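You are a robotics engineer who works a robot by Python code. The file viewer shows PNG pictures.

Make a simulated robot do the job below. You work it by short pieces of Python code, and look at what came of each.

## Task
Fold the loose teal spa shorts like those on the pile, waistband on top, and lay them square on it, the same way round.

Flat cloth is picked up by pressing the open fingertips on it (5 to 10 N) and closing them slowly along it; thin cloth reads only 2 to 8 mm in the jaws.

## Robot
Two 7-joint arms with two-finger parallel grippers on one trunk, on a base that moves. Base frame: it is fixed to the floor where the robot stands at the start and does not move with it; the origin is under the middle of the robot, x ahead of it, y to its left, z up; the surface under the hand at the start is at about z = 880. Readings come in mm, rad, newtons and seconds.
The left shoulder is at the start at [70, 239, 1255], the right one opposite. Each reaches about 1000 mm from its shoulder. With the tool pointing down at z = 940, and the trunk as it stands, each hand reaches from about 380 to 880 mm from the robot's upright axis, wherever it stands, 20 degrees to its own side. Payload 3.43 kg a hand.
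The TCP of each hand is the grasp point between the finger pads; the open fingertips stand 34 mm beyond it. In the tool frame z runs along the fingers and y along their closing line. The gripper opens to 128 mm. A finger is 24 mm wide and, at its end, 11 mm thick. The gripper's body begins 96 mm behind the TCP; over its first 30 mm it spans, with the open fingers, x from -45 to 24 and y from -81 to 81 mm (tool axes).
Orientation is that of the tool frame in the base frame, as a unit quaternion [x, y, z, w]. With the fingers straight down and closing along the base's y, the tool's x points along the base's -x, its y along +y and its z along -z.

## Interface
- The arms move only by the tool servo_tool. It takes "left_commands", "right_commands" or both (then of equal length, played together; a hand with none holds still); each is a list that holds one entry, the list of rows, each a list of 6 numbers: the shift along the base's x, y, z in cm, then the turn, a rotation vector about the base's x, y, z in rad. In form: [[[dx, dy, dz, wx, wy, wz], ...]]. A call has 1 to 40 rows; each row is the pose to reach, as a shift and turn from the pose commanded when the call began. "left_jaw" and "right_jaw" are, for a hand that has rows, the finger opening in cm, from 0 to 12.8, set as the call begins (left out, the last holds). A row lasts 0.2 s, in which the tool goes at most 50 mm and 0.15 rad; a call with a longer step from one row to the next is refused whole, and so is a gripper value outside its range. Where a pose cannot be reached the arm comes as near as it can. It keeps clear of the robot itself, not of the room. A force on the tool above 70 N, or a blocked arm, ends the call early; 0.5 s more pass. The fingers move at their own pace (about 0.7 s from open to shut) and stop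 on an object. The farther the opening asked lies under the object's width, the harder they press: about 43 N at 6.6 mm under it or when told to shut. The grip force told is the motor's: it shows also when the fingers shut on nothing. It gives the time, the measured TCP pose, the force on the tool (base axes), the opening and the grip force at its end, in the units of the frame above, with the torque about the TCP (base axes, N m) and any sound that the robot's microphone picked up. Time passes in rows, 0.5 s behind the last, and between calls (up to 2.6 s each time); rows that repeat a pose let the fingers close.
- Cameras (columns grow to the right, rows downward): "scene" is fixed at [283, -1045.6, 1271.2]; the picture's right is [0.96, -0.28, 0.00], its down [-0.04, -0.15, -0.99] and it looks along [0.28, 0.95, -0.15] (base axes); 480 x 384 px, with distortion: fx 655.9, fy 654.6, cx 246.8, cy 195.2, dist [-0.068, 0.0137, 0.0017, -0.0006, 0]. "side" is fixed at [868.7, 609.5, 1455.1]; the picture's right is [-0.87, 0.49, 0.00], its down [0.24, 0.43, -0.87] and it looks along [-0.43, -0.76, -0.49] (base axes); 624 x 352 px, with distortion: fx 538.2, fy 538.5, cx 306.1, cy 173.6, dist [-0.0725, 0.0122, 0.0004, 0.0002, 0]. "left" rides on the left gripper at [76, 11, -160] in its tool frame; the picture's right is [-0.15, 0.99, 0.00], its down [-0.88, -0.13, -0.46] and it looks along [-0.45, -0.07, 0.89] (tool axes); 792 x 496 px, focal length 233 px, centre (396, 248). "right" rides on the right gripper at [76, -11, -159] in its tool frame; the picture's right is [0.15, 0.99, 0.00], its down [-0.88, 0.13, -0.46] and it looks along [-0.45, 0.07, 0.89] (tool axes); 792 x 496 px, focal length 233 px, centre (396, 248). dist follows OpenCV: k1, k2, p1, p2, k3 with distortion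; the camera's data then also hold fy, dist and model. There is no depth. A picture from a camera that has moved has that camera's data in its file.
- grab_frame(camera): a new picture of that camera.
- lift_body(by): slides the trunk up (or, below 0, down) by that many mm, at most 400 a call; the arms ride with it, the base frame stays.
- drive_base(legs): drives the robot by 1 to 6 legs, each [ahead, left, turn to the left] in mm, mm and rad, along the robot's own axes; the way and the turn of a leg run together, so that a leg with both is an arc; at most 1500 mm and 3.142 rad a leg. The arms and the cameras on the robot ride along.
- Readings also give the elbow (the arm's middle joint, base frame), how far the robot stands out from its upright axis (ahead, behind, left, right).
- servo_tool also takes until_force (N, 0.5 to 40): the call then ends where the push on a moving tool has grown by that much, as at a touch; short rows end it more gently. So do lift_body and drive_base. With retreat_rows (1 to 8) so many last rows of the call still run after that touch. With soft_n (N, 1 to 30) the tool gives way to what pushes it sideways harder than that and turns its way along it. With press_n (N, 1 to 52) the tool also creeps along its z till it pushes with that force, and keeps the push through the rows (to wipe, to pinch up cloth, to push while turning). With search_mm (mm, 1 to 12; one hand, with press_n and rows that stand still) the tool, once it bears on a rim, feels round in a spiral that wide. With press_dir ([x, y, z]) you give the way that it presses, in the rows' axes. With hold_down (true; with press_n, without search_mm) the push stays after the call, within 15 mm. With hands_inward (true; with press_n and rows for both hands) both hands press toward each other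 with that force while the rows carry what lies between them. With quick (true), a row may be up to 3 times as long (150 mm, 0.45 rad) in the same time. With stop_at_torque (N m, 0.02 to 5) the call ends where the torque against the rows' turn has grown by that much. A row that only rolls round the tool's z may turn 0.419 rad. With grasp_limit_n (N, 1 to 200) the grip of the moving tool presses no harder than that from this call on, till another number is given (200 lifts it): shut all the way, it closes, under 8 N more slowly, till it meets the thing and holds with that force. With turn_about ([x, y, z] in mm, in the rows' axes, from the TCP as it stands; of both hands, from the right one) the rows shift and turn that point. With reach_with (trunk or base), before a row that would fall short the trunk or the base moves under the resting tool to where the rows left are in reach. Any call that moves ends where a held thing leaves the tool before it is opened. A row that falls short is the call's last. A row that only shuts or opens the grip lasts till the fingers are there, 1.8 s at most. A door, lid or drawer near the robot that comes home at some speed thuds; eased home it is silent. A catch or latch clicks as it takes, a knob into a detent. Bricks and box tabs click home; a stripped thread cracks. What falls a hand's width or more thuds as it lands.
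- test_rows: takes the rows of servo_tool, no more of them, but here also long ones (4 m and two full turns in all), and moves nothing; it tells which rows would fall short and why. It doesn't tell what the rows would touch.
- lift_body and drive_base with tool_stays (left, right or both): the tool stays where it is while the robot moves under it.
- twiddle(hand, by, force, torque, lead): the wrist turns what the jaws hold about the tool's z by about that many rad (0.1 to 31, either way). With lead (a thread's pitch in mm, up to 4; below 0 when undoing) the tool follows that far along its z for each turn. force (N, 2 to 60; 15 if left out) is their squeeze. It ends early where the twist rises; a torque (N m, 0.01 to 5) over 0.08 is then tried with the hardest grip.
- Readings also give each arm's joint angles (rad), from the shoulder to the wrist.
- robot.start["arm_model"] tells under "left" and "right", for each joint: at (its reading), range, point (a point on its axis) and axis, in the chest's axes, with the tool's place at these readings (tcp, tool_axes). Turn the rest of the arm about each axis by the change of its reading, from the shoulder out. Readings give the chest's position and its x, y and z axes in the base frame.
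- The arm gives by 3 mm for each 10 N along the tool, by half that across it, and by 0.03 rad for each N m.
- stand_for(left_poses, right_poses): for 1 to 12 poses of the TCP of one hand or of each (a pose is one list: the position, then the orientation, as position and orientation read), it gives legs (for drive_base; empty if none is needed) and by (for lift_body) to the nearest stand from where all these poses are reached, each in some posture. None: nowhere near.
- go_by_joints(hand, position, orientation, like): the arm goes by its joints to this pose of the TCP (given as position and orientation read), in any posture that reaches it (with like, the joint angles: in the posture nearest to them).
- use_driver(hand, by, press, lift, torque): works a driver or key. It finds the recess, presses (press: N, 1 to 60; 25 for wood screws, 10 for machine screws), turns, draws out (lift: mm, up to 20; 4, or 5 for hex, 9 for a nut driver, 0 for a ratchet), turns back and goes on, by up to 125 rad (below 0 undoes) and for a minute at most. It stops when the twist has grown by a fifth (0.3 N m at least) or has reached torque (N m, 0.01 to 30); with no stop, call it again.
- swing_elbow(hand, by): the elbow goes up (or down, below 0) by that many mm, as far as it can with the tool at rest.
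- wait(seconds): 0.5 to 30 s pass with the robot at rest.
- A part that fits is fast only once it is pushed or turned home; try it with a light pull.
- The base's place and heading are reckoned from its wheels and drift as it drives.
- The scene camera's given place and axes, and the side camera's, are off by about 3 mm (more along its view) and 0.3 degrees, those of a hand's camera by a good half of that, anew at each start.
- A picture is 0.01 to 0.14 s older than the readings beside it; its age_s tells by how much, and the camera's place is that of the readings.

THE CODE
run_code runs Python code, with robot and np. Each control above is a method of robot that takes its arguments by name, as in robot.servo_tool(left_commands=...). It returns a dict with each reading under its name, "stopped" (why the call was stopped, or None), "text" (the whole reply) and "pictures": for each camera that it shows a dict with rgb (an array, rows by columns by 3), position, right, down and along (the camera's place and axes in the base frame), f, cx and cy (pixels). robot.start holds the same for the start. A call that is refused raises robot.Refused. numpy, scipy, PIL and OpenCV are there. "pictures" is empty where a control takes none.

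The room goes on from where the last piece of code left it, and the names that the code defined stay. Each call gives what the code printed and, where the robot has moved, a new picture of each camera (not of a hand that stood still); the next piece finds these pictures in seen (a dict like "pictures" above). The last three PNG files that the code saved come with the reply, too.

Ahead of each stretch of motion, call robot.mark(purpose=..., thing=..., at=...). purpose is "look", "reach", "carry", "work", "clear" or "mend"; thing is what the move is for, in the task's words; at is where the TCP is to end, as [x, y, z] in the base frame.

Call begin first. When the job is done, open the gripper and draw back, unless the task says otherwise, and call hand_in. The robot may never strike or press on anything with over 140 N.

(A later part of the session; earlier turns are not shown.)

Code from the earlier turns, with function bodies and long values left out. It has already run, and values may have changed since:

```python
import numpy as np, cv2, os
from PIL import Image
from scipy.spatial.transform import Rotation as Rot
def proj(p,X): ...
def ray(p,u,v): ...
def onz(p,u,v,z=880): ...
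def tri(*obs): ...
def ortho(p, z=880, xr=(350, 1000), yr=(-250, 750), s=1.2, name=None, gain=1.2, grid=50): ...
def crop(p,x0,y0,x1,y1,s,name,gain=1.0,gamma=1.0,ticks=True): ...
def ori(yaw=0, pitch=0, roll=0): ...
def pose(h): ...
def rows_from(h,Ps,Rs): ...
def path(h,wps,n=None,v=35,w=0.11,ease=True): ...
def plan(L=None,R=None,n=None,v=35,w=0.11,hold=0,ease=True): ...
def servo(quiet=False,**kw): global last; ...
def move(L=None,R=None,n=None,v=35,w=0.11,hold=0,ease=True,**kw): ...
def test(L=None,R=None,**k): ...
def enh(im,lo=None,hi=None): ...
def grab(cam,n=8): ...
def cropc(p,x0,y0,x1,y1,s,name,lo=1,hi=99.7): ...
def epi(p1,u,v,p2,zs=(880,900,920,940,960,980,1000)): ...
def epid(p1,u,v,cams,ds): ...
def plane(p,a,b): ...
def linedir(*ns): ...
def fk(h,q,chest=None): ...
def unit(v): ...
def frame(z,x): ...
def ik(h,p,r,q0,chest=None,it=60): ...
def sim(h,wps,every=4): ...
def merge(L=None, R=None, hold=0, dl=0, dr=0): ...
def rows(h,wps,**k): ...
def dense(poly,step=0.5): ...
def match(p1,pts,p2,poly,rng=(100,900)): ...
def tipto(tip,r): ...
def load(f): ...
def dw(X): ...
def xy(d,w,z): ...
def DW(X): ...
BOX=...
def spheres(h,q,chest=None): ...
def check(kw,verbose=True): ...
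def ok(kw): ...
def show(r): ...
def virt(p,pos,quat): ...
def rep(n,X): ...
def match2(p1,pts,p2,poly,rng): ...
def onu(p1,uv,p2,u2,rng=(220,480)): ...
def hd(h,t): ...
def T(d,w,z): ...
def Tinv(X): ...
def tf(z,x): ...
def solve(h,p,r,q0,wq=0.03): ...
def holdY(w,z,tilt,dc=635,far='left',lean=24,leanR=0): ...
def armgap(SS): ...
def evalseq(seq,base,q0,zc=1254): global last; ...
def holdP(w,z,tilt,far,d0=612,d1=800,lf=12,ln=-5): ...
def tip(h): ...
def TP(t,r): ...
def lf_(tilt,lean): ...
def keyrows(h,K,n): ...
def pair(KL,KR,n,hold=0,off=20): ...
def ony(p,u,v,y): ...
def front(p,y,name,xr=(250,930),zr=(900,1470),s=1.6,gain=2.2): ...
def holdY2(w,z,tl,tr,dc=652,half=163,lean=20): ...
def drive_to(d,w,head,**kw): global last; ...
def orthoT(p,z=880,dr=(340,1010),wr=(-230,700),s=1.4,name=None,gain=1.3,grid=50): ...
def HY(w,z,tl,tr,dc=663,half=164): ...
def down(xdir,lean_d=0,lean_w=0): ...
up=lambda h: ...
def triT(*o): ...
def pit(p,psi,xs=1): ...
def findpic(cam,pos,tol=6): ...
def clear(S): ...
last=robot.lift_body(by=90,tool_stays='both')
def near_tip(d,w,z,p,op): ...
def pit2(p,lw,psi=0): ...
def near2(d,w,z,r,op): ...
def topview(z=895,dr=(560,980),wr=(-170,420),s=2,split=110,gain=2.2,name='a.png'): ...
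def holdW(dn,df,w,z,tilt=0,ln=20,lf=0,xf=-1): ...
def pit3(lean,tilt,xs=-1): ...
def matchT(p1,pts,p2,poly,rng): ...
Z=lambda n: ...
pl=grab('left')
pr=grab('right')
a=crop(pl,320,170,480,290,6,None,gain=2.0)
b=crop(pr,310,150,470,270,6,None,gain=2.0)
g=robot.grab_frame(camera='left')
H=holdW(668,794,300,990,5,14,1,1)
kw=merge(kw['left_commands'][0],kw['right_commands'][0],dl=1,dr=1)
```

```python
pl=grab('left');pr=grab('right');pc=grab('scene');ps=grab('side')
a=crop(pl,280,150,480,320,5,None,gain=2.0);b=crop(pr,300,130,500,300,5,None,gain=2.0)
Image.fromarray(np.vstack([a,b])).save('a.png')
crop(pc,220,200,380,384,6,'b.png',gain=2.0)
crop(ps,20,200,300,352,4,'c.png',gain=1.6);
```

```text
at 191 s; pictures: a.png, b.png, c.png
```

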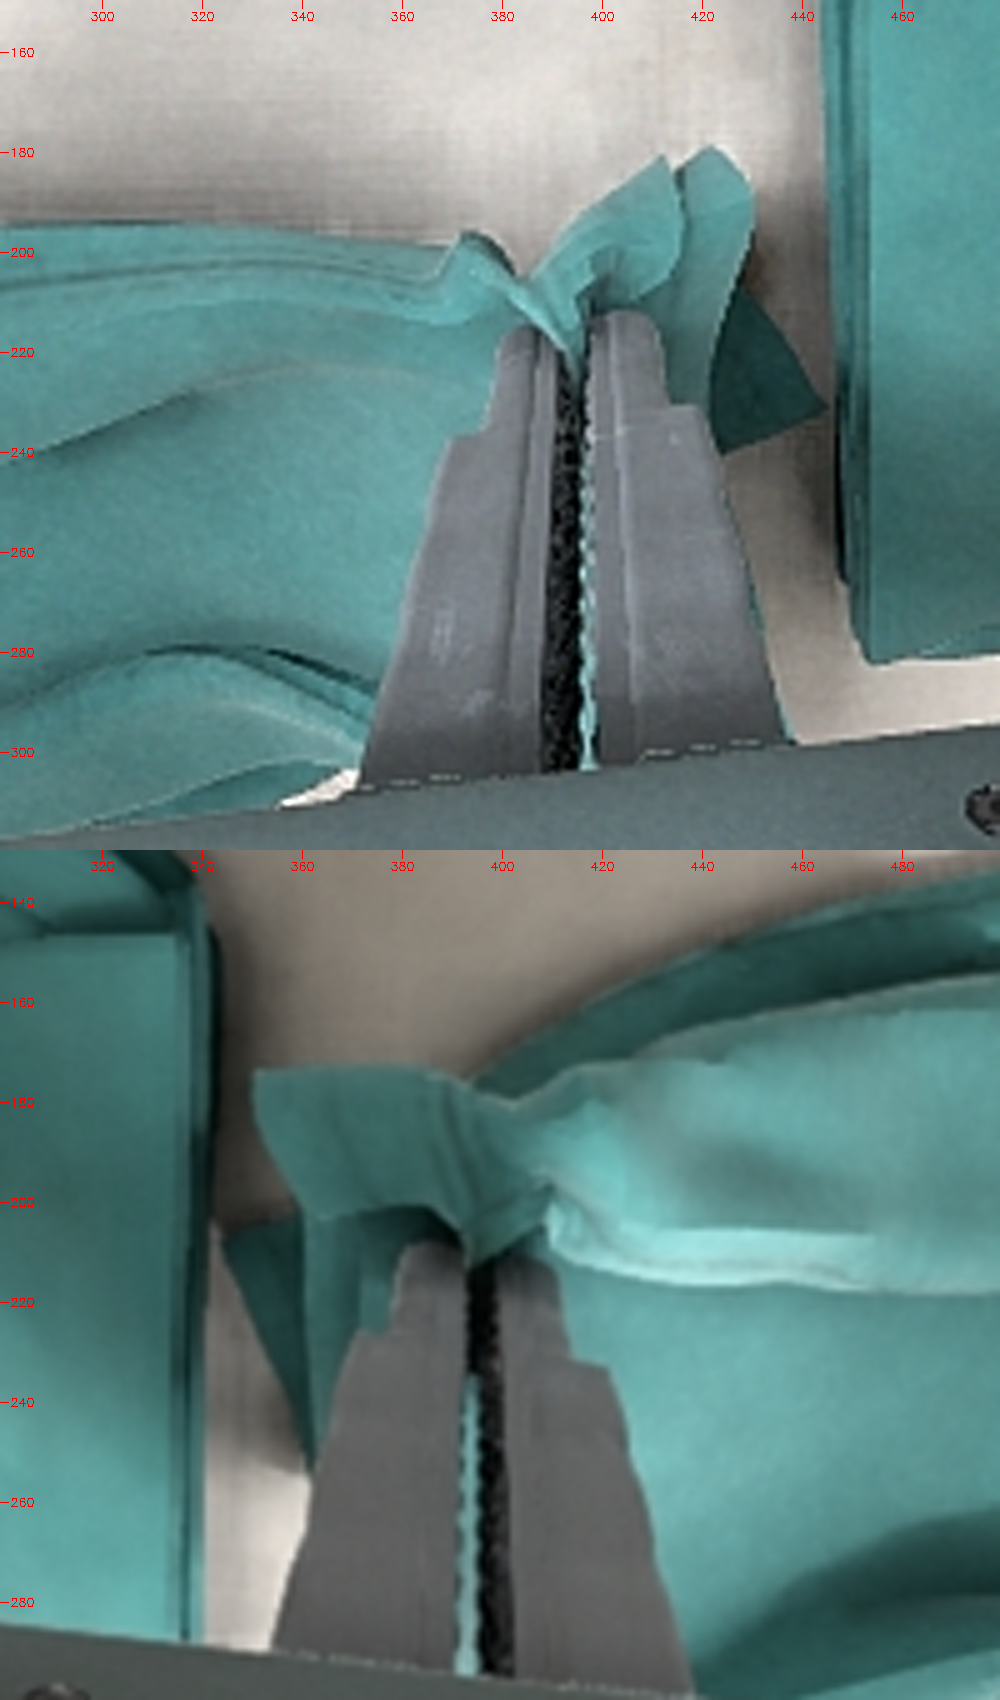

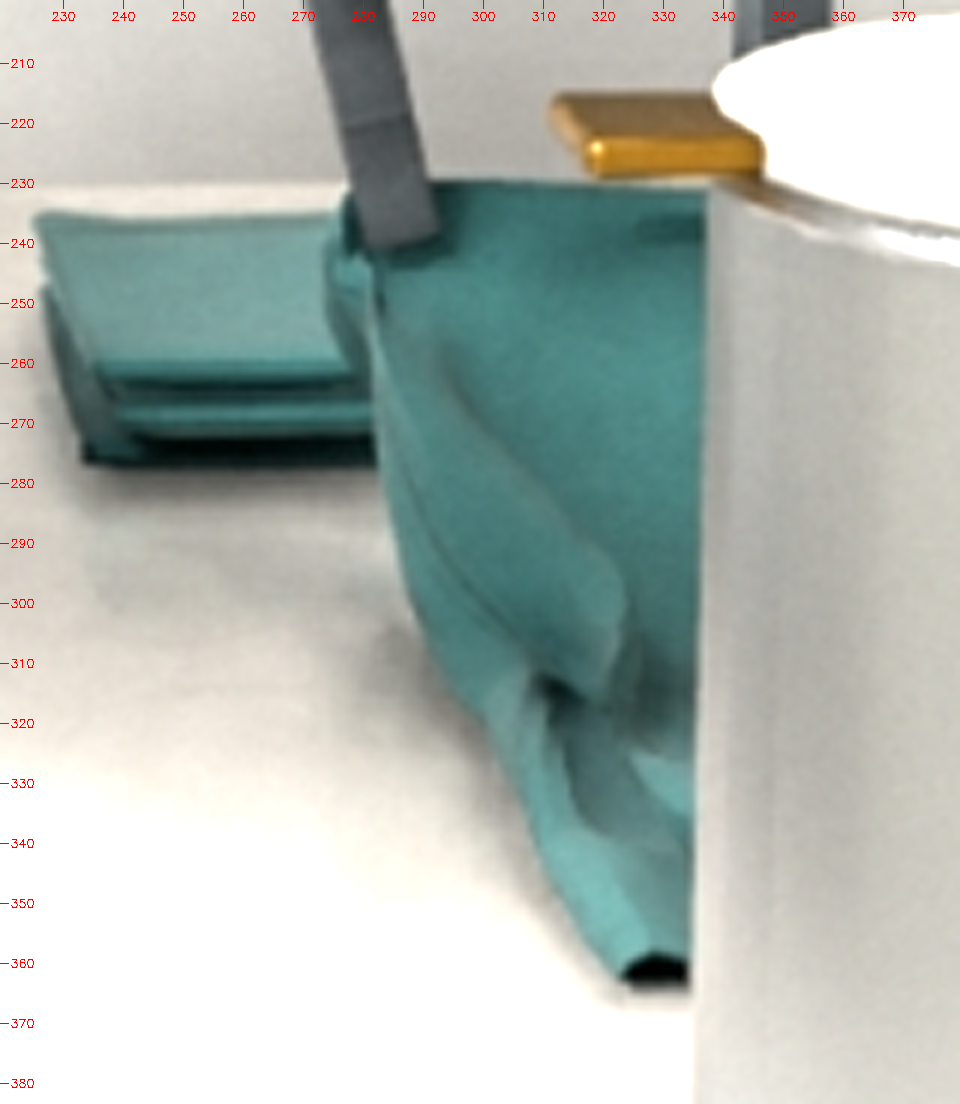

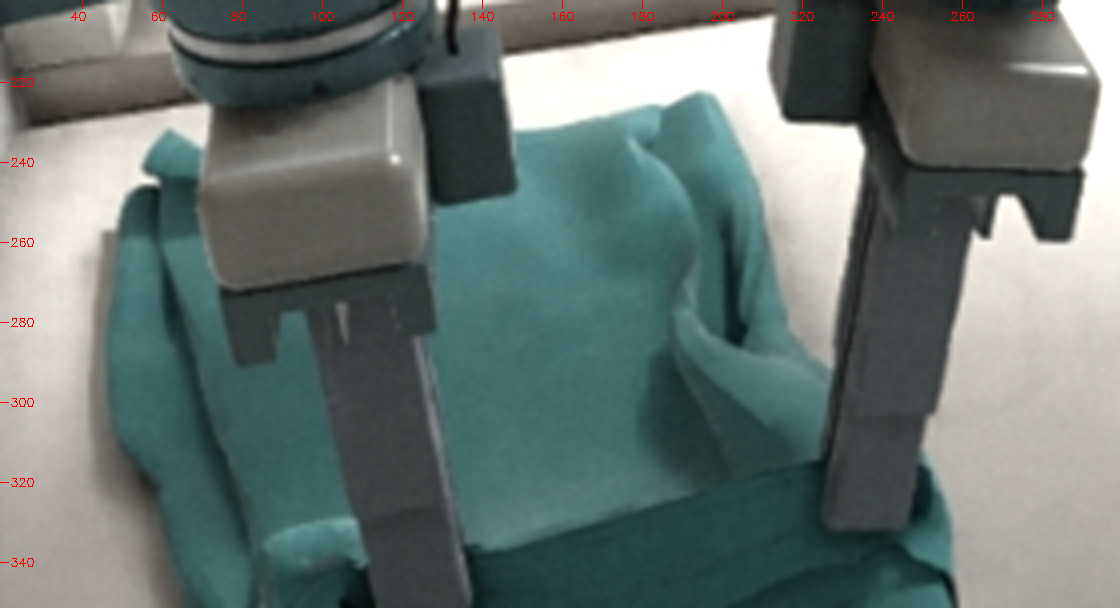

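```python
try:
    print(triT([pl,pr],[(445,231),(343.5,205)]))
except Exception as e: print(e)
print(Tinv(pl['position']),Tinv(pr['position']))
```

```text
not enough values to unpack (expected 3, got 2)
[ 548.23540064  297.49158892 1157.4       ] [ 868.08072807  294.71012802 1179.9       ]
at 191 s; pictures: none, as the robot has not moved
```

```python
print(triT((pl,445,231),(pr,343.5,205)))
for nm,q in [('bottom',(783,360,900)),('b2',(800,370,885))]:
    print(proj(pl,T(*q)),proj(pr,T(*q)))
a=np.clip(np.vstack([pl['rgb'][60:400,60:700],pr['rgb'][40:380,100:740]])*1.7,0,255).astype(np.uint8)
Image.fromarray(cv2.resize(a,None,fx=2,fy=2,interpolation=cv2.INTER_CUBIC)).save('a.png')
```

```text
(array([770.3, 374.6, 880.2]), [0.7, 0.7])
[439.67616877 247.25275855] [351.63754752 201.47969028]
[443.65623796 248.06350824] [347.66734013 184.06886731]
at 191 s; pictures: a.png
```

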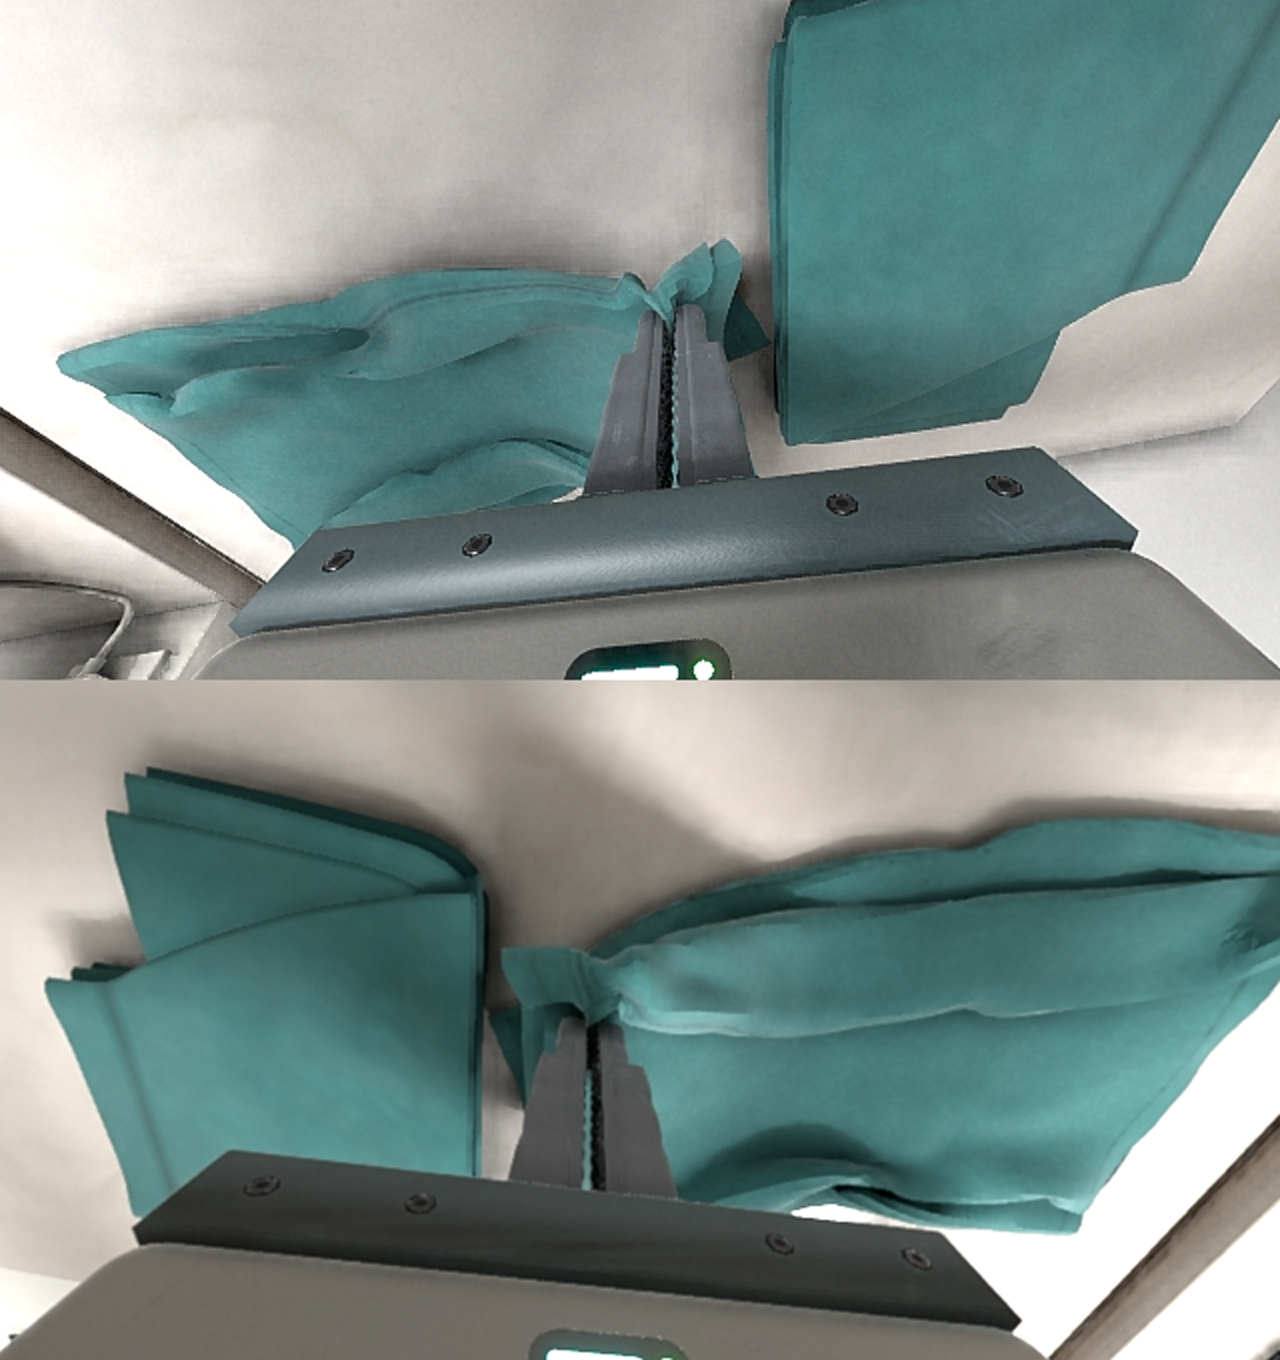

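```python
print(last['chest position'],Tinv(last['chest position']),last['robot x, y, heading'])
print([k for k in last])
```

```text
[100.0, 181.1, 1341.8] [  62.57561913  197.18392909 1341.8       ] [97.3, 183.8, 0.324]
['stopped', 'text', 'time_s', 'left_position', 'left_orientation', 'left_force', 'left_ft_torque', 'left_gripper_width', 'left_gripper_force', 'left_joint angles', 'left_elbow', 'right_position', 'right_orientation', 'right_force', 'right_ft_torque', 'right_gripper_width', 'right_gripper_force', 'right_joint angles', 'right_elbow', "left joints allow a turn about the tool's z of", "right joints allow a turn about the tool's z of", 'trunk travel left (down, up)', 'robot x, y, heading', 'stands out', 'chest position', 'chest axes', 'stops so far', 'pictures']
at 191 s; pictures: none, as the robot has not moved
```

```python
q0={h:np.array(last[h+'_joint angles']) for h in('left','right')}
def scoop(yaw,tilt,xs=1): return Rot.from_euler('z',yaw,degrees=True)*pit3(0,-tilt,xs)
print(BOX)
for zc in (1342,1450):
  for dn,we in((650,330),(560,320)):
    for ln in (30,55):
        print('--',zc,dn,we,ln)
        seq=[]
        for yaw,tilt in((0,20),(0,35),(0,45),(20,45)):
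            seq.append((f'y{yaw} t{tilt}',{'left':(T(dn+22,we-60,960),pit3(ln,0,-1)),'right':(T(dn+110,we-15,900),scoop(yaw,tilt))}))
        evalseq(seq,(59,199,18.56),q0,zc)
```

```text
{'cupboard': ((660, -1500, 1410), (1000, -270, 2300)), 'wall': ((985, -1500, 0), (1200, 1500, 2600)), 'board': ((965, -170, 1230), (1000, 800, 2000)), 'counter': ((390, -1500, 0), (1000, -175, 910)), 'ledge': ((925, -1500, 880), (1000, -170, 1080)), 'lwall': ((-1000, 1150, 0), (1000, 1400, 2600)), 'washer': ((-300, 600, 0), (390, 1200, 835)), 'table': ((392, -150, 850), (990, 870, 880)), 'pile': ((568, 358, 880), (880, 640, 925)), 'panel': ((555, -430, 880), (680, -275, 960)), 'tab': ((560, -400, 1090), (640, -320, 1150))}
-- 1342 650 330 30
y0 t20: l q[1.6, -0.2, -2.0, 1.6, -2.1, 1.0, -1.6] e0/0.00 pile135 | r q[1.1, 0.4, -1.3, 1.2, -2.1, 1.9, 1.3] e0/0.00 pile60 | arms 16 hands 73
y0 t35: l q[1.6, -0.2, -2.0, 1.6, -2.1, 1.0, -1.6] e0/0.00 pile135 | r q[1.2, 0.2, -1.4, 0.9, -2.1, 2.0, 1.2] e0/0.00 pile30 | arms -10 hands 79
y0 t45: l q[1.6, -0.2, -2.0, 1.6, -2.1, 1.0, -1.6] e0/0.00 pile135 | r q[1.2, 0.0, -1.6, 0.6, -2.1, 2.0, 1.1] e0/0.00 pile7 | arms -76 hands 91
y20 t45: l q[1.6, -0.2, -2.0, 1.6, -2.1, 1.0, -1.6] e0/0.00 pile135 | r q[1.2, 0.2, -1.7, 1.0, -2.1, 1.9, 1.1] e0/0.00 pile7 | arms -25 hands 68
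-- 1342 650 330 55
y0 t20: l q[1.5, -0.2, -2.2, 1.8, -2.8, 1.2, -1.0] e0/0.00 pile97 | r q[1.1, 0.4, -1.3, 1.2, -2.1, 1.9, 1.3] e0/0.00 pile60 | arms 77 hands 118
y0 t35: l q[1.5, -0.2, -2.2, 1.8, -2.8, 1.2, -1.0] e0/0.00 pile97 | r q[1.2, 0.2, -1.4, 0.9, -2.1, 2.0, 1.2] e0/0.00 pile30 | arms 53 hands 122
y0 t45: l q[1.5, -0.2, -2.2, 1.8, -2.8, 1.2, -1.0] e0/0.00 pile97 | r q[1.2, 0.0, -1.6, 0.6, -2.1, 2.0, 1.1] e0/0.00 pile7 | arms 17 hands 129
y20 t45: l q[1.5, -0.2, -2.2, 1.8, -2.8, 1.2, -1.0] e0/0.00 pile97 | r q[1.2, 0.2, -1.7, 1.0, -2.1, 1.9, 1.1] e0/0.00 pile7 | arms 51 hands 105
-- 1342 560 320 30
y0 t20: l q[1.6, -0.1, -2.0, 1.9, -2.3, 1.2, -1.4] e0/0.00 pile145 | r q[1.1, 0.5, -1.3, 1.5, -2.0, 1.9, 1.5] e0/0.00 pile60 | arms 59 hands 73
y0 t35: l q[1.6, -0.1, -2.0, 1.9, -2.3, 1.2, -1.4] e0/0.00 pile145 | r q[1.2, 0.3, -1.6, 1.3, -1.9, 2.0, 1.5] e0/0.00 pile30 | arms 50 hands 79
y0 t45: l q[1.6, -0.1, -2.0, 1.9, -2.3, 1.2, -1.4] e0/0.00 pile145 | r q[1.3, 0.2, -1.8, 1.1, -1.7, 2.0, 1.5] e0/0.00 pile7 | arms 18 hands 91
y20 t45: l q[1.6, -0.1, -2.0, 1.9, -2.3, 1.2, -1.4] e0/0.00 pile145 | r q[1.3, 0.2, -1.9, 1.4, -1.8, 1.9, 1.4] e0/0.00 pile7 | arms 30 hands 68
-- 1342 560 320 55
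y0 t20: l q[1.6, -0.3, -2.3, 2.0, -2.8, 1.4, -0.8] e0/0.00 table98 | r q[1.1, 0.5, -1.3, 1.5, -2.0, 1.9, 1.5] e0/0.00 pile60 | arms 119 hands 118
y0 t35: l q[1.6, -0.3, -2.3, 2.0, -2.8, 1.4, -0.8] e0/0.00 table98 | r q[1.2, 0.3, -1.6, 1.3, -1.9, 2.0, 1.5] e0/0.00 pile30 | arms 117 hands 122
y0 t45: l q[1.6, -0.3, -2.3, 2.0, -2.8, 1.4, -0.8] e0/0.00 table98 | r q[1.3, 0.2, -1.8, 1.1, -1.7, 2.0, 1.5] e0/0.00 pile7 | arms 100 hands 129
y20 t45: l q[1.6, -0.3, -2.3, 2.0, -2.8, 1.4, -0.8] e0/0.00 table98 | r q[1.3, 0.2, -1.9, 1.4, -1.8, 1.9, 1.4] e0/0.00 pile7 | arms 101 hands 105
-- 1450 650 330 30
y0 t20: l q[1.4, -0.2, -2.1, 1.5, -2.3, 1.0, -1.6] e0/0.00 pile135 | r q[1.0, 0.3, -1.3, 1.0, -2.2, 1.7, 1.2] e0/0.00 pile60 | arms 19 hands 73
y0 t35: l q[1.4, -0.2, -2.1, 1.5, -2.3, 1.0, -1.6] e0/0.00 pile135 | r q[1.1, 0.0, -1.4, 0.5, -2.2, 1.7, 1.0] e0/0.00 pile30 | arms -58 hands 79
y0 t45: l q[1.4, -0.2, -2.1, 1.5, -2.3, 1.0, -1.6] e0/0.00 pile135 | r q[1.1, -0.1, -1.5, 0.2, -2.3, 1.7, 0.9] e16/0.04 pile18 | arms -82 hands 71
y20 t45: l q[1.4, -0.2, -2.1, 1.5, -2.3, 1.0, -1.6] e0/0.00 pile135 | r q[1.1, 0.0, -1.6, 0.7, -2.4, 1.8, 0.9] e0/0.00 pile7 | arms -77 hands 68
-- 1450 650 330 55
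y0 t20: l q[1.4, -0.4, -2.4, 1.6, -2.8, 1.1, -0.9] e6/0.07 pile109 | r q[1.0, 0.3, -1.3, 1.0, -2.2, 1.7, 1.2] e0/0.00 pile60 | arms 80 hands 113
y0 t35: l q[1.4, -0.4, -2.4, 1.6, -2.8, 1.1, -0.9] e6/0.07 pile109 | r q[1.1, 0.0, -1.4, 0.5, -2.2, 1.7, 1.0] e0/0.00 pile30 | arms 30 hands 118
y0 t45: l q[1.4, -0.4, -2.4, 1.6, -2.8, 1.1, -0.9] e6/0.07 pile109 | r q[1.1, -0.1, -1.5, 0.2, -2.3, 1.7, 0.9] e16/0.04 pile18 | arms -26 hands 108
y20 t45: l q[1.4, -0.4, -2.4, 1.6, -2.8, 1.1, -0.9] e6/0.07 pile109 | r q[1.1, 0.0, -1.6, 0.7, -2.4, 1.8, 0.9] e0/0.00 pile7 | arms 15 hands 102
-- 1450 560 320 30
y0 t20: l q[1.3, -0.2, -2.1, 1.7, -2.5, 1.2, -1.4] e0/0.00 pile145 | r q[0.9, 0.4, -1.3, 1.3, -2.2, 1.8, 1.4] e0/0.00 pile60 | arms 60 hands 73
y0 t35: l q[1.3, -0.2, -2.1, 1.7, -2.5, 1.2, -1.4] e0/0.00 pile145 | r q[1.0, 0.2, -1.4, 1.1, -2.2, 1.9, 1.4] e0/0.00 pile30 | arms 35 hands 79
y0 t45: l q[1.3, -0.2, -2.1, 1.7, -2.5, 1.2, -1.4] e0/0.00 pile145 | r q[1.0, 0.1, -1.5, 0.8, -2.2, 2.0, 1.3] e0/0.00 pile7 | arms -6 hands 91
y20 t45: l q[1.3, -0.2, -2.1, 1.7, -2.5, 1.2, -1.4] e0/0.00 pile145 | r q[1.0, 0.2, -1.6, 1.1, -2.3, 1.9, 1.2] e0/0.00 pile7 | arms 13 hands 68
-- 1450 560 320 55
y0 t20: l q[1.4, -0.4, -2.4, 1.8, -2.8, 1.4, -0.8] e10/0.10 table122 | r q[0.9, 0.4, -1.3, 1.3, -2.2, 1.8, 1.4] e0/0.00 pile60 | arms 104 hands 111
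y0 t35: l q[1.4, -0.4, -2.4, 1.8, -2.8, 1.4, -0.8] e10/0.10 table122 | r q[1.0, 0.2, -1.4, 1.1, -2.2, 1.9, 1.4] e0/0.00 pile30 | arms 85 hands 117
y0 t45: l q[1.4, -0.4, -2.4, 1.8, -2.8, 1.4, -0.8] e10/0.10 table122 | r q[1.0, 0.1, -1.5, 0.8, -2.2, 2.0, 1.3] e0/0.00 pile7 | arms 58 hands 126
y20 t45: l q[1.4, -0.4, -2.4, 1.8, -2.8, 1.4, -0.8] e10/0.10 table122 | r q[1.0, 0.2, -1.6, 1.1, -2.3, 1.9, 1.2] e0/0.00 pile7 | arms 61 hands 102
at 191 s; pictures: none, as the robot has not moved
```

```python
Yz=lambda a:Rot.from_euler('z',a,degrees=True)
for ln in (25,35,45):
    print('--',ln)
    Lp=(T(525,225,980),Yz(10)*pit3(ln,0,-1))
    seq=[('drag',{'left':Lp,'right':(T(630,262,940),Yz(20)*pit3(0,0,1))}),
         ('pre',{'left':Lp,'right':(T(560,320,945),scoop(20,45))}),
         ('in',{'left':Lp,'right':(T(580,262,917),scoop(20,45))}),
         ('end',{'left':(T(515,222,935),Lp[1]),'right':(T(645,280,917),scoop(20,45))}),
         ('up',{'left':(T(560,230,1100),Yz(5)*pit3(20,5,-1)),'right':(T(690,262,1130),Yz(10)*pit3(0,-15,1))}),
         ('hang',{'left':(T(590,280,1340),pit3(15,15,-1)),'right':(T(735,290,1380),pit3(3,15,1))}),]
    evalseq(seq,(59,199,18.56),q0,1342)
```

```text
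-- 25
drag: l q[1.6, -0.3, -1.9, 1.9, -2.1, 1.3, -1.1] e0/0.00 table201 | r q[1.0, 0.8, -1.2, 2.0, -2.0, 1.7, 1.3] e0/0.00 urn115 | arms 80 hands 73
pre: l q[1.6, -0.3, -1.9, 1.9, -2.1, 1.3, -1.1] e0/0.00 table201 | r q[1.4, 0.1, -2.0, 1.6, -1.6, 2.0, 1.7] e0/0.00 pile73 | arms -20 hands 62
in: l q[1.6, -0.3, -1.9, 1.9, -2.1, 1.3, -1.1] e0/0.00 table201 | r q[1.4, 0.3, -2.0, 1.7, -1.7, 1.9, 1.7] e0/0.00 pile39 | arms 1 hands 44
end: l q[1.5, -0.3, -2.0, 1.9, -2.2, 1.3, -1.1] e0/0.00 table156 | r q[1.4, 0.2, -2.0, 1.5, -1.7, 1.9, 1.5] e0/0.00 pile24 | arms 35 hands 102
up: l q[1.8, -0.2, -1.7, 1.8, -1.8, 1.5, -1.5] e0/0.00 pile302 | r q[1.7, 0.7, -1.7, 1.8, -1.5, 1.8, 1.4] e0/0.00 board175 | arms 64 hands 88
hang: l q[2.1, -0.2, -1.4, 1.4, -1.4, 1.8, -2.0] e0/0.00 board366 | r q[2.0, 0.8, -1.4, 1.5, -1.3, 1.8, 1.4] e0/0.00 board130 | arms 75 hands 71
-- 35
drag: l q[1.5, -0.3, -2.0, 2.0, -2.3, 1.5, -1.0] e0/0.00 table190 | r q[1.0, 0.8, -1.2, 2.0, -2.0, 1.7, 1.3] e0/0.00 urn115 | arms 92 hands 94
pre: l q[1.5, -0.3, -2.0, 2.0, -2.3, 1.5, -1.0] e0/0.00 table190 | r q[1.4, 0.1, -2.0, 1.6, -1.6, 2.0, 1.7] e0/0.00 pile73 | arms 15 hands 75
in: l q[1.5, -0.3, -2.0, 2.0, -2.3, 1.5, -1.0] e0/0.00 table190 | r q[1.4, 0.3, -2.0, 1.7, -1.7, 1.9, 1.7] e0/0.00 pile39 | arms 28 hands 58
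end: l q[1.5, -0.3, -2.1, 2.0, -2.4, 1.5, -1.0] e0/0.00 table145 | r q[1.4, 0.2, -2.0, 1.5, -1.7, 1.9, 1.5] e0/0.00 pile24 | arms 63 hands 124
up: l q[1.7, -0.2, -1.6, 1.8, -1.8, 1.6, -1.5] e0/0.00 pile302 | r q[1.7, 0.7, -1.7, 1.8, -1.5, 1.8, 1.4] e0/0.00 board175 | arms 64 hands 88
hang: l q[2.0, -0.2, -1.3, 1.4, -1.5, 1.9, -2.0] e0/0.00 board366 | r q[2.0, 0.8, -1.4, 1.5, -1.3, 1.8, 1.4] e0/0.00 board130 | arms 75 hands 71
-- 45
drag: l q[1.5, -0.3, -2.0, 2.1, -2.5, 1.7, -0.9] e0/0.00 table163 | r q[1.0, 0.8, -1.2, 2.0, -2.0, 1.7, 1.3] e0/0.00 urn115 | arms 99 hands 114
pre: l q[1.5, -0.3, -2.0, 2.1, -2.5, 1.7, -0.9] e0/0.00 table163 | r q[1.4, 0.1, -2.0, 1.6, -1.6, 2.0, 1.7] e0/0.00 pile73 | arms 29 hands 89
in: l q[1.5, -0.3, -2.0, 2.1, -2.5, 1.7, -0.9] e0/0.00 table163 | r q[1.4, 0.3, -2.0, 1.7, -1.7, 1.9, 1.7] e0/0.00 pile39 | arms 48 hands 72
end: l q[1.4, -0.3, -2.1, 2.0, -2.6, 1.7, -0.9] e0/0.00 table125 | r q[1.4, 0.2, -2.0, 1.5, -1.7, 1.9, 1.5] e0/0.00 pile24 | arms 78 hands 145
up: l q[1.6, -0.2, -1.6, 1.8, -1.9, 1.7, -1.6] e0/0.00 pile302 | r q[1.7, 0.7, -1.7, 1.8, -1.5, 1.8, 1.4] e0/0.00 board175 | arms 64 hands 88
hang: l q[1.9, -0.2, -1.3, 1.4, -1.6, 2.0, -2.0] e0/0.00 board366 | r q[2.0, 0.8, -1.4, 1.5, -1.3, 1.8, 1.4] e0/0.00 board130 | arms 75 hands 71
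at 191 s; pictures: none, as the robot has not moved
```

```python
Lr=Yz(8)*pit3(42,0,-1)
KL=[TP(T(528,228,975),Lr)]; KR=[TP(T(632,264,950),Yz(18)*pit3(0,0,1))]
robot.mark(purpose='mend',thing='loose teal spa shorts (bottom half not caught in the pinch)',at=list(map(float,KL[0][0])))
kw=pair(KL,KR,12,off=10)
if ok(kw):
    servo(**kw)
    print(Tinv(tip('left')),Tinv(tip('right')))
```

```text
grip distance [131. 129. 128. 127. 127. 127.]
max step 1.7 0.051 total turn 0.51
max step 1.67 0.032 total turn 0.32
rows 12 arm-arm 58 at 0 ik err {'left': np.float64(0.0), 'right': np.float64(0.0)} {'left': [1.67, -0.37, -2.14, 2.08, -2.42, 1.46, -0.81], 'right': [1.0, 0.75, -1.14, 1.98, -1.94, 1.75, 1.32]}
every row is in reach
t 194.4 stopped None
left [540.3, 121.7, 999.8] [0.029, 0.933, -0.013, 0.357] F [3.7, 0.2, -3.9] w 3.6 42.7 elbow [513.0, 405.0, 1325.0] q [1.569, -0.312, -2.072, 2.082, -2.464, 1.553, -0.92]
right [671.4, 135.3, 984.8] [0.998, 0.055, 0.003, -0.003] F [-1.6, -0.1, 1.2] w 3.7 42.7 elbow [592.0, -192.0, 1174.0] q [1.0, 0.756, -1.138, 2.005, -1.944, 1.745, 1.332]
[528.48799152 228.14751574 974.4871629 ] [632.01985945 264.48398379 950.80122517]
at 194 s; pictures: scene, right, left, side
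```

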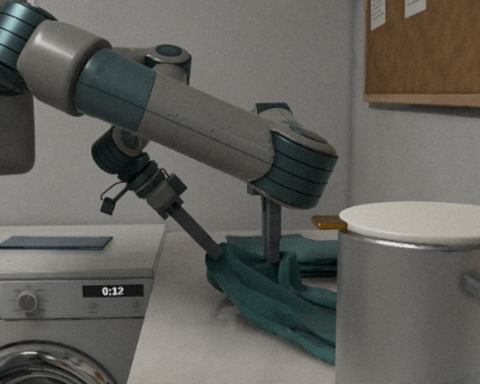

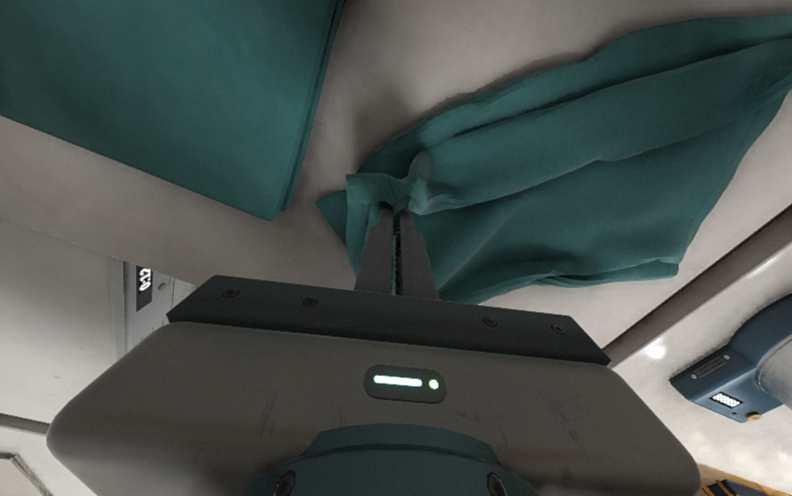

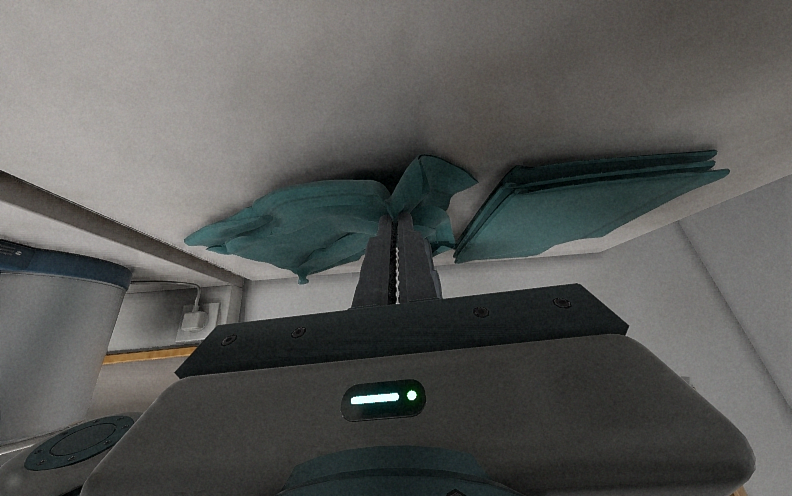

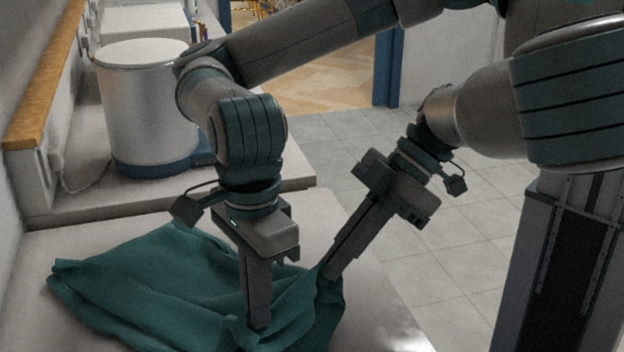

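```python
pl=grab('left');pr=grab('right');pc=grab('scene');ps=grab('side')
a=crop(pl,300,130,520,290,5,None,gain=2.0);b=crop(pr,270,110,490,290,5,None,gain=2.0)
Image.fromarray(np.vstack([a,b])).save('a.png')
a=crop(pc,190,220,350,370,6,None,gain=1.9); b=crop(ps,200,232,360,352,6,None,gain=1.9)
Image.fromarray(np.vstack([a,b])).save('b.png')
orthoT(pr,z=883,dr=(500,1000),wr=(-150,450),s=1.8,name='c.png',gain=1.7);
```

```text
at 194 s; pictures: a.png, b.png, c.png
```

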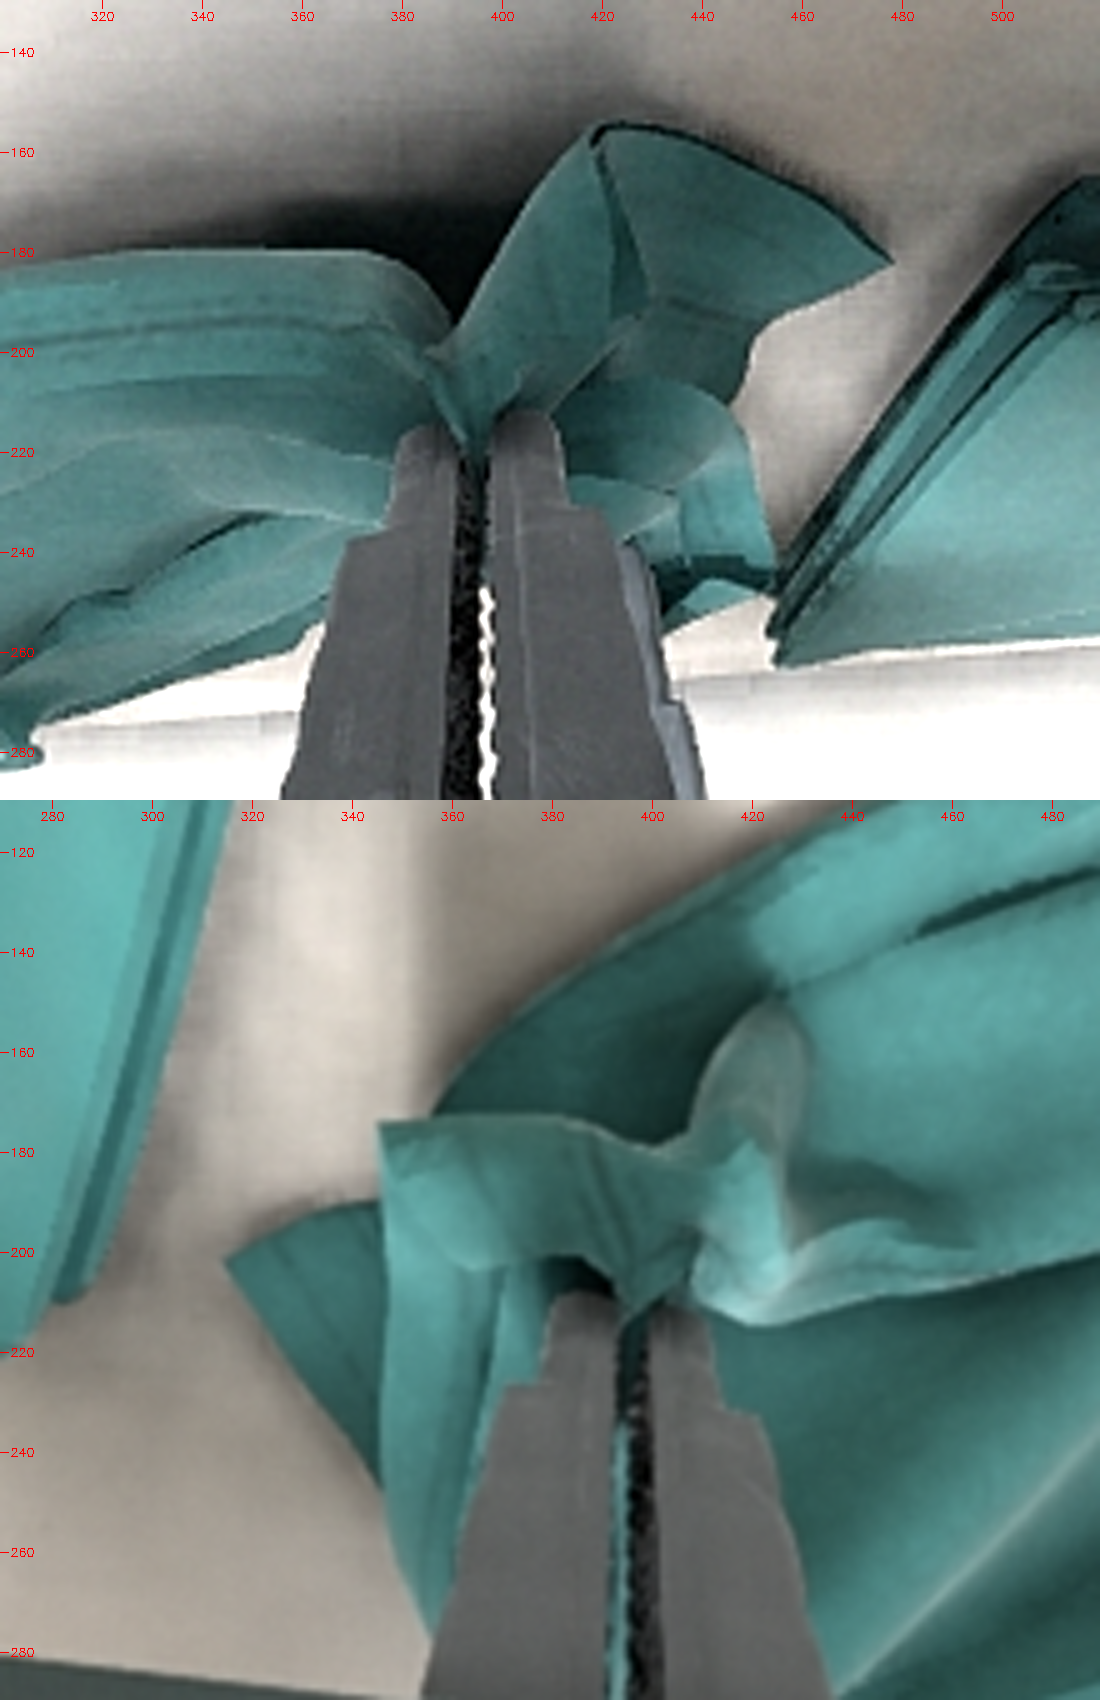

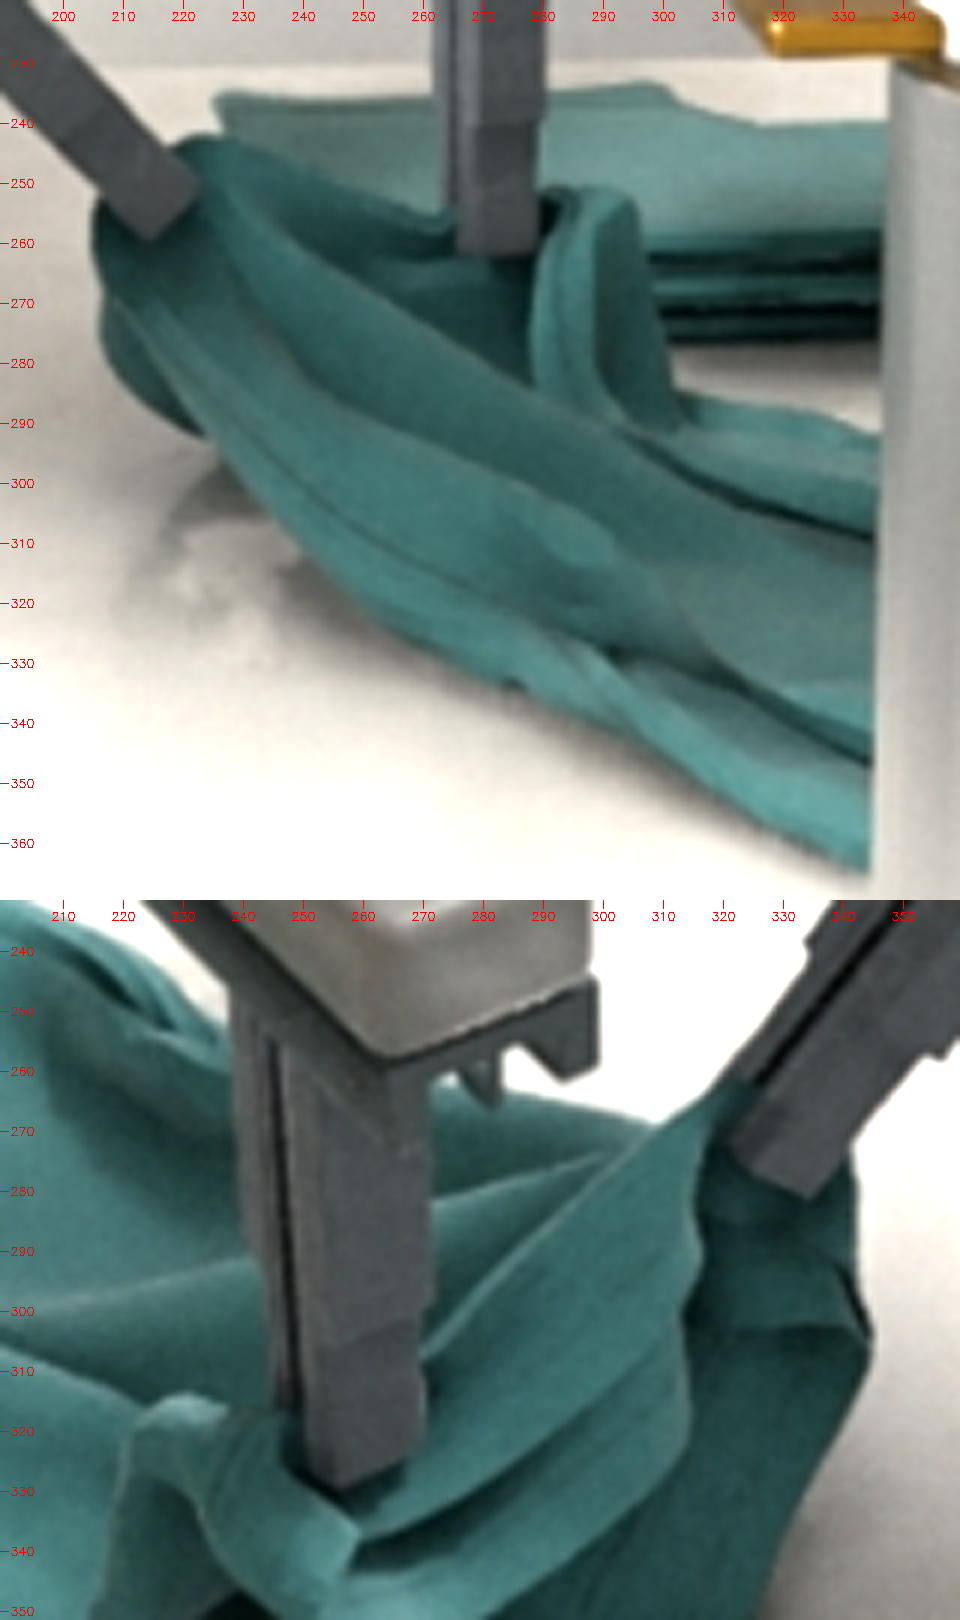

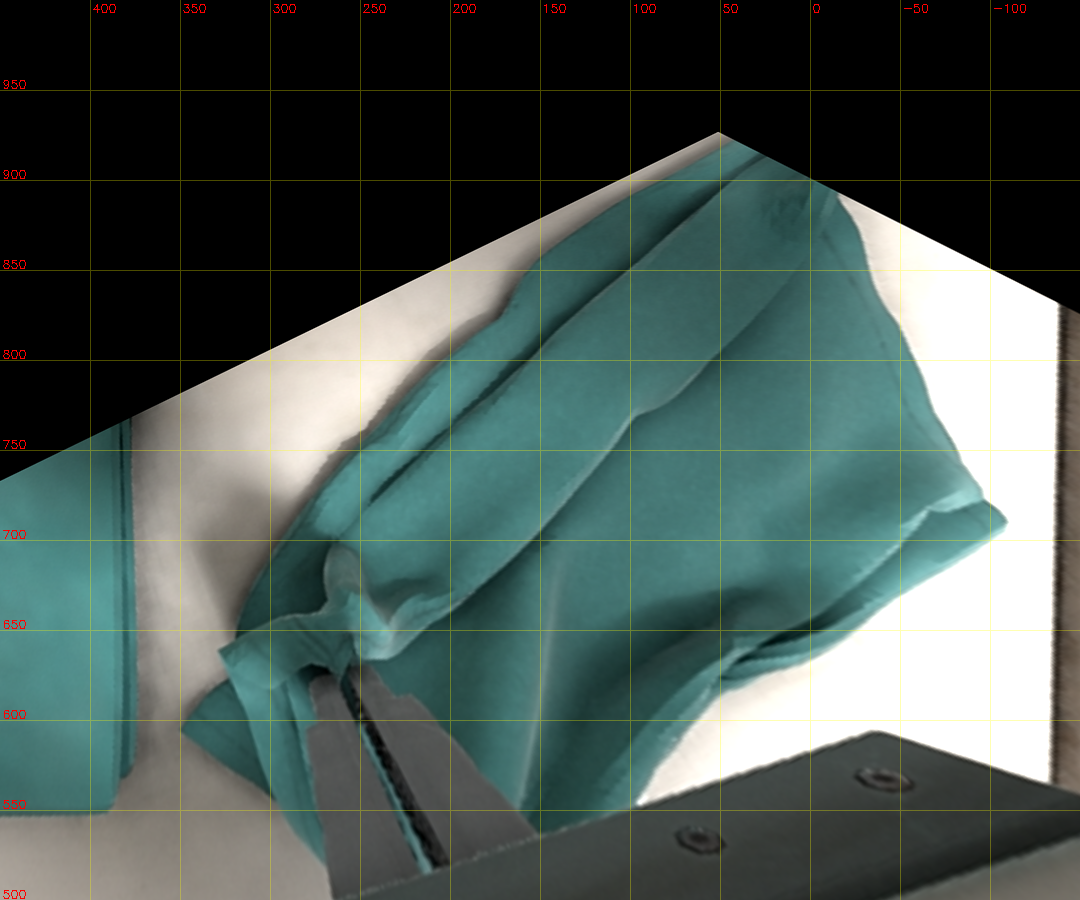

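```python
print('B corner',triT((pl,478,182),(pr,315,202)))
print('fold tip',triT((pl,419,156),(ps,345,306)))
print('A corner? ',triT((pl,454,244),(pr,345.5,174.5)))
print('A1 corner',triT((ps,259,337),(pr,363,203)))
for u,v in[(478,182),(465,171),(445,161),(430,155),(421,155)]:
    o,d=ray(pl,u,v)
    # intersect with the side camera's view of the same edge
    best=None
    E=[(345,306),(338,319),(331,335),(327,349)]
    pts=[o+d*t for t in np.arange(150,420,1.)]
    uv=proj(ps,np.array(pts))
    EE=np.vstack([np.linspace(E[i],E[i+1],20) for i in range(3)]+[np.linspace(E[-1],(315,385),30)])
    D=np.linalg.norm(uv[:,None]-EE[None],axis=2).min(1); i=D.argmin()
    print((u,v),Tinv(pts[i]).round(),D[i].round(1),uv[i].round())
print(Tinv(pl['position']),Tinv(pr['position']))
```

```text
B corner (array([596. , 348.7, 886. ]), [0.0, 0.0])
fold tip (array([504.2, 250.5, 925.5]), [4.4, 4.4])
A corner?  (array([654.6, 320.4, 948.5]), [0.4, 0.4])
A1 corner (array([641.9, 298.8, 960.4]), [0.7, 0.7])
(478, 182) [581. 341. 897.] 1.5 [316. 386.]
(465, 171) [577. 326. 882.] 0.1 [315. 384.]
(445, 161) [557. 296. 882.] 0.1 [322. 363.]
(430, 155) [542. 275. 886.] 0.3 [327. 347.]
(421, 155) [532. 263. 894.] 0.2 [331. 335.]
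[ 343.65251676  215.92312921 1068.6       ] [ 701.46089053  297.21007564 1143.9       ]
at 194 s; pictures: none, as the robot has not moved
```

```python
Lr=Yz(22)*pit3(30,0,-1); Rr=Yz(45)*pit3(0,0,1)
KL=[TP(T(560,177,928),Lr)]; KR=[TP(T(651,257,894),Rr)]
robot.mark(purpose='mend',thing='loose teal spa shorts (top half laid back on the bottom half)',at=list(map(float,KR[0][0])))
kw=pair(KL,KR,8,off=10)
if ok(kw):
    servo(**kw)
    print(Tinv(tip('left')),Tinv(tip('right')))
```

```text
grip distance [127. 128. 130. 134.]
max step 1.17 0.048 total turn 0.32
max step 0.9 0.071 total turn 0.48
rows 8 arm-arm 51 at 7 ik err {'left': np.float64(1.3), 'right': np.float64(0.0)} {'left': [1.38, -0.4, -1.94, 1.68, -2.26, 1.55, -1.06], 'right': [0.98, 0.76, -1.23, 1.88, -2.0, 1.61, 0.77]}
every row is in reach
t 196.6 stopped None
left [568.3, 62.8, 956.3] [-0.092, 0.96, 0.031, 0.261] F [7.0, 4.4, -4.1] w 3.6 42.5 elbow [500.0, 358.0, 1258.0] q [1.377, -0.412, -1.944, 1.677, -2.257, 1.567, -1.052]
right [688.6, 124.5, 930.9] [0.957, 0.291, -0.004, -0.002] F [-6.1, -2.8, 9.2] w 3.7 43.5 elbow [587.0, -198.0, 1168.0] q [0.981, 0.768, -1.23, 1.892, -1.984, 1.616, 0.77]
[560.79253652 179.83083878 927.00159116] [650.55206608 257.00629574 896.90135925]
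at 197 s; pictures: scene, right, left, side
```

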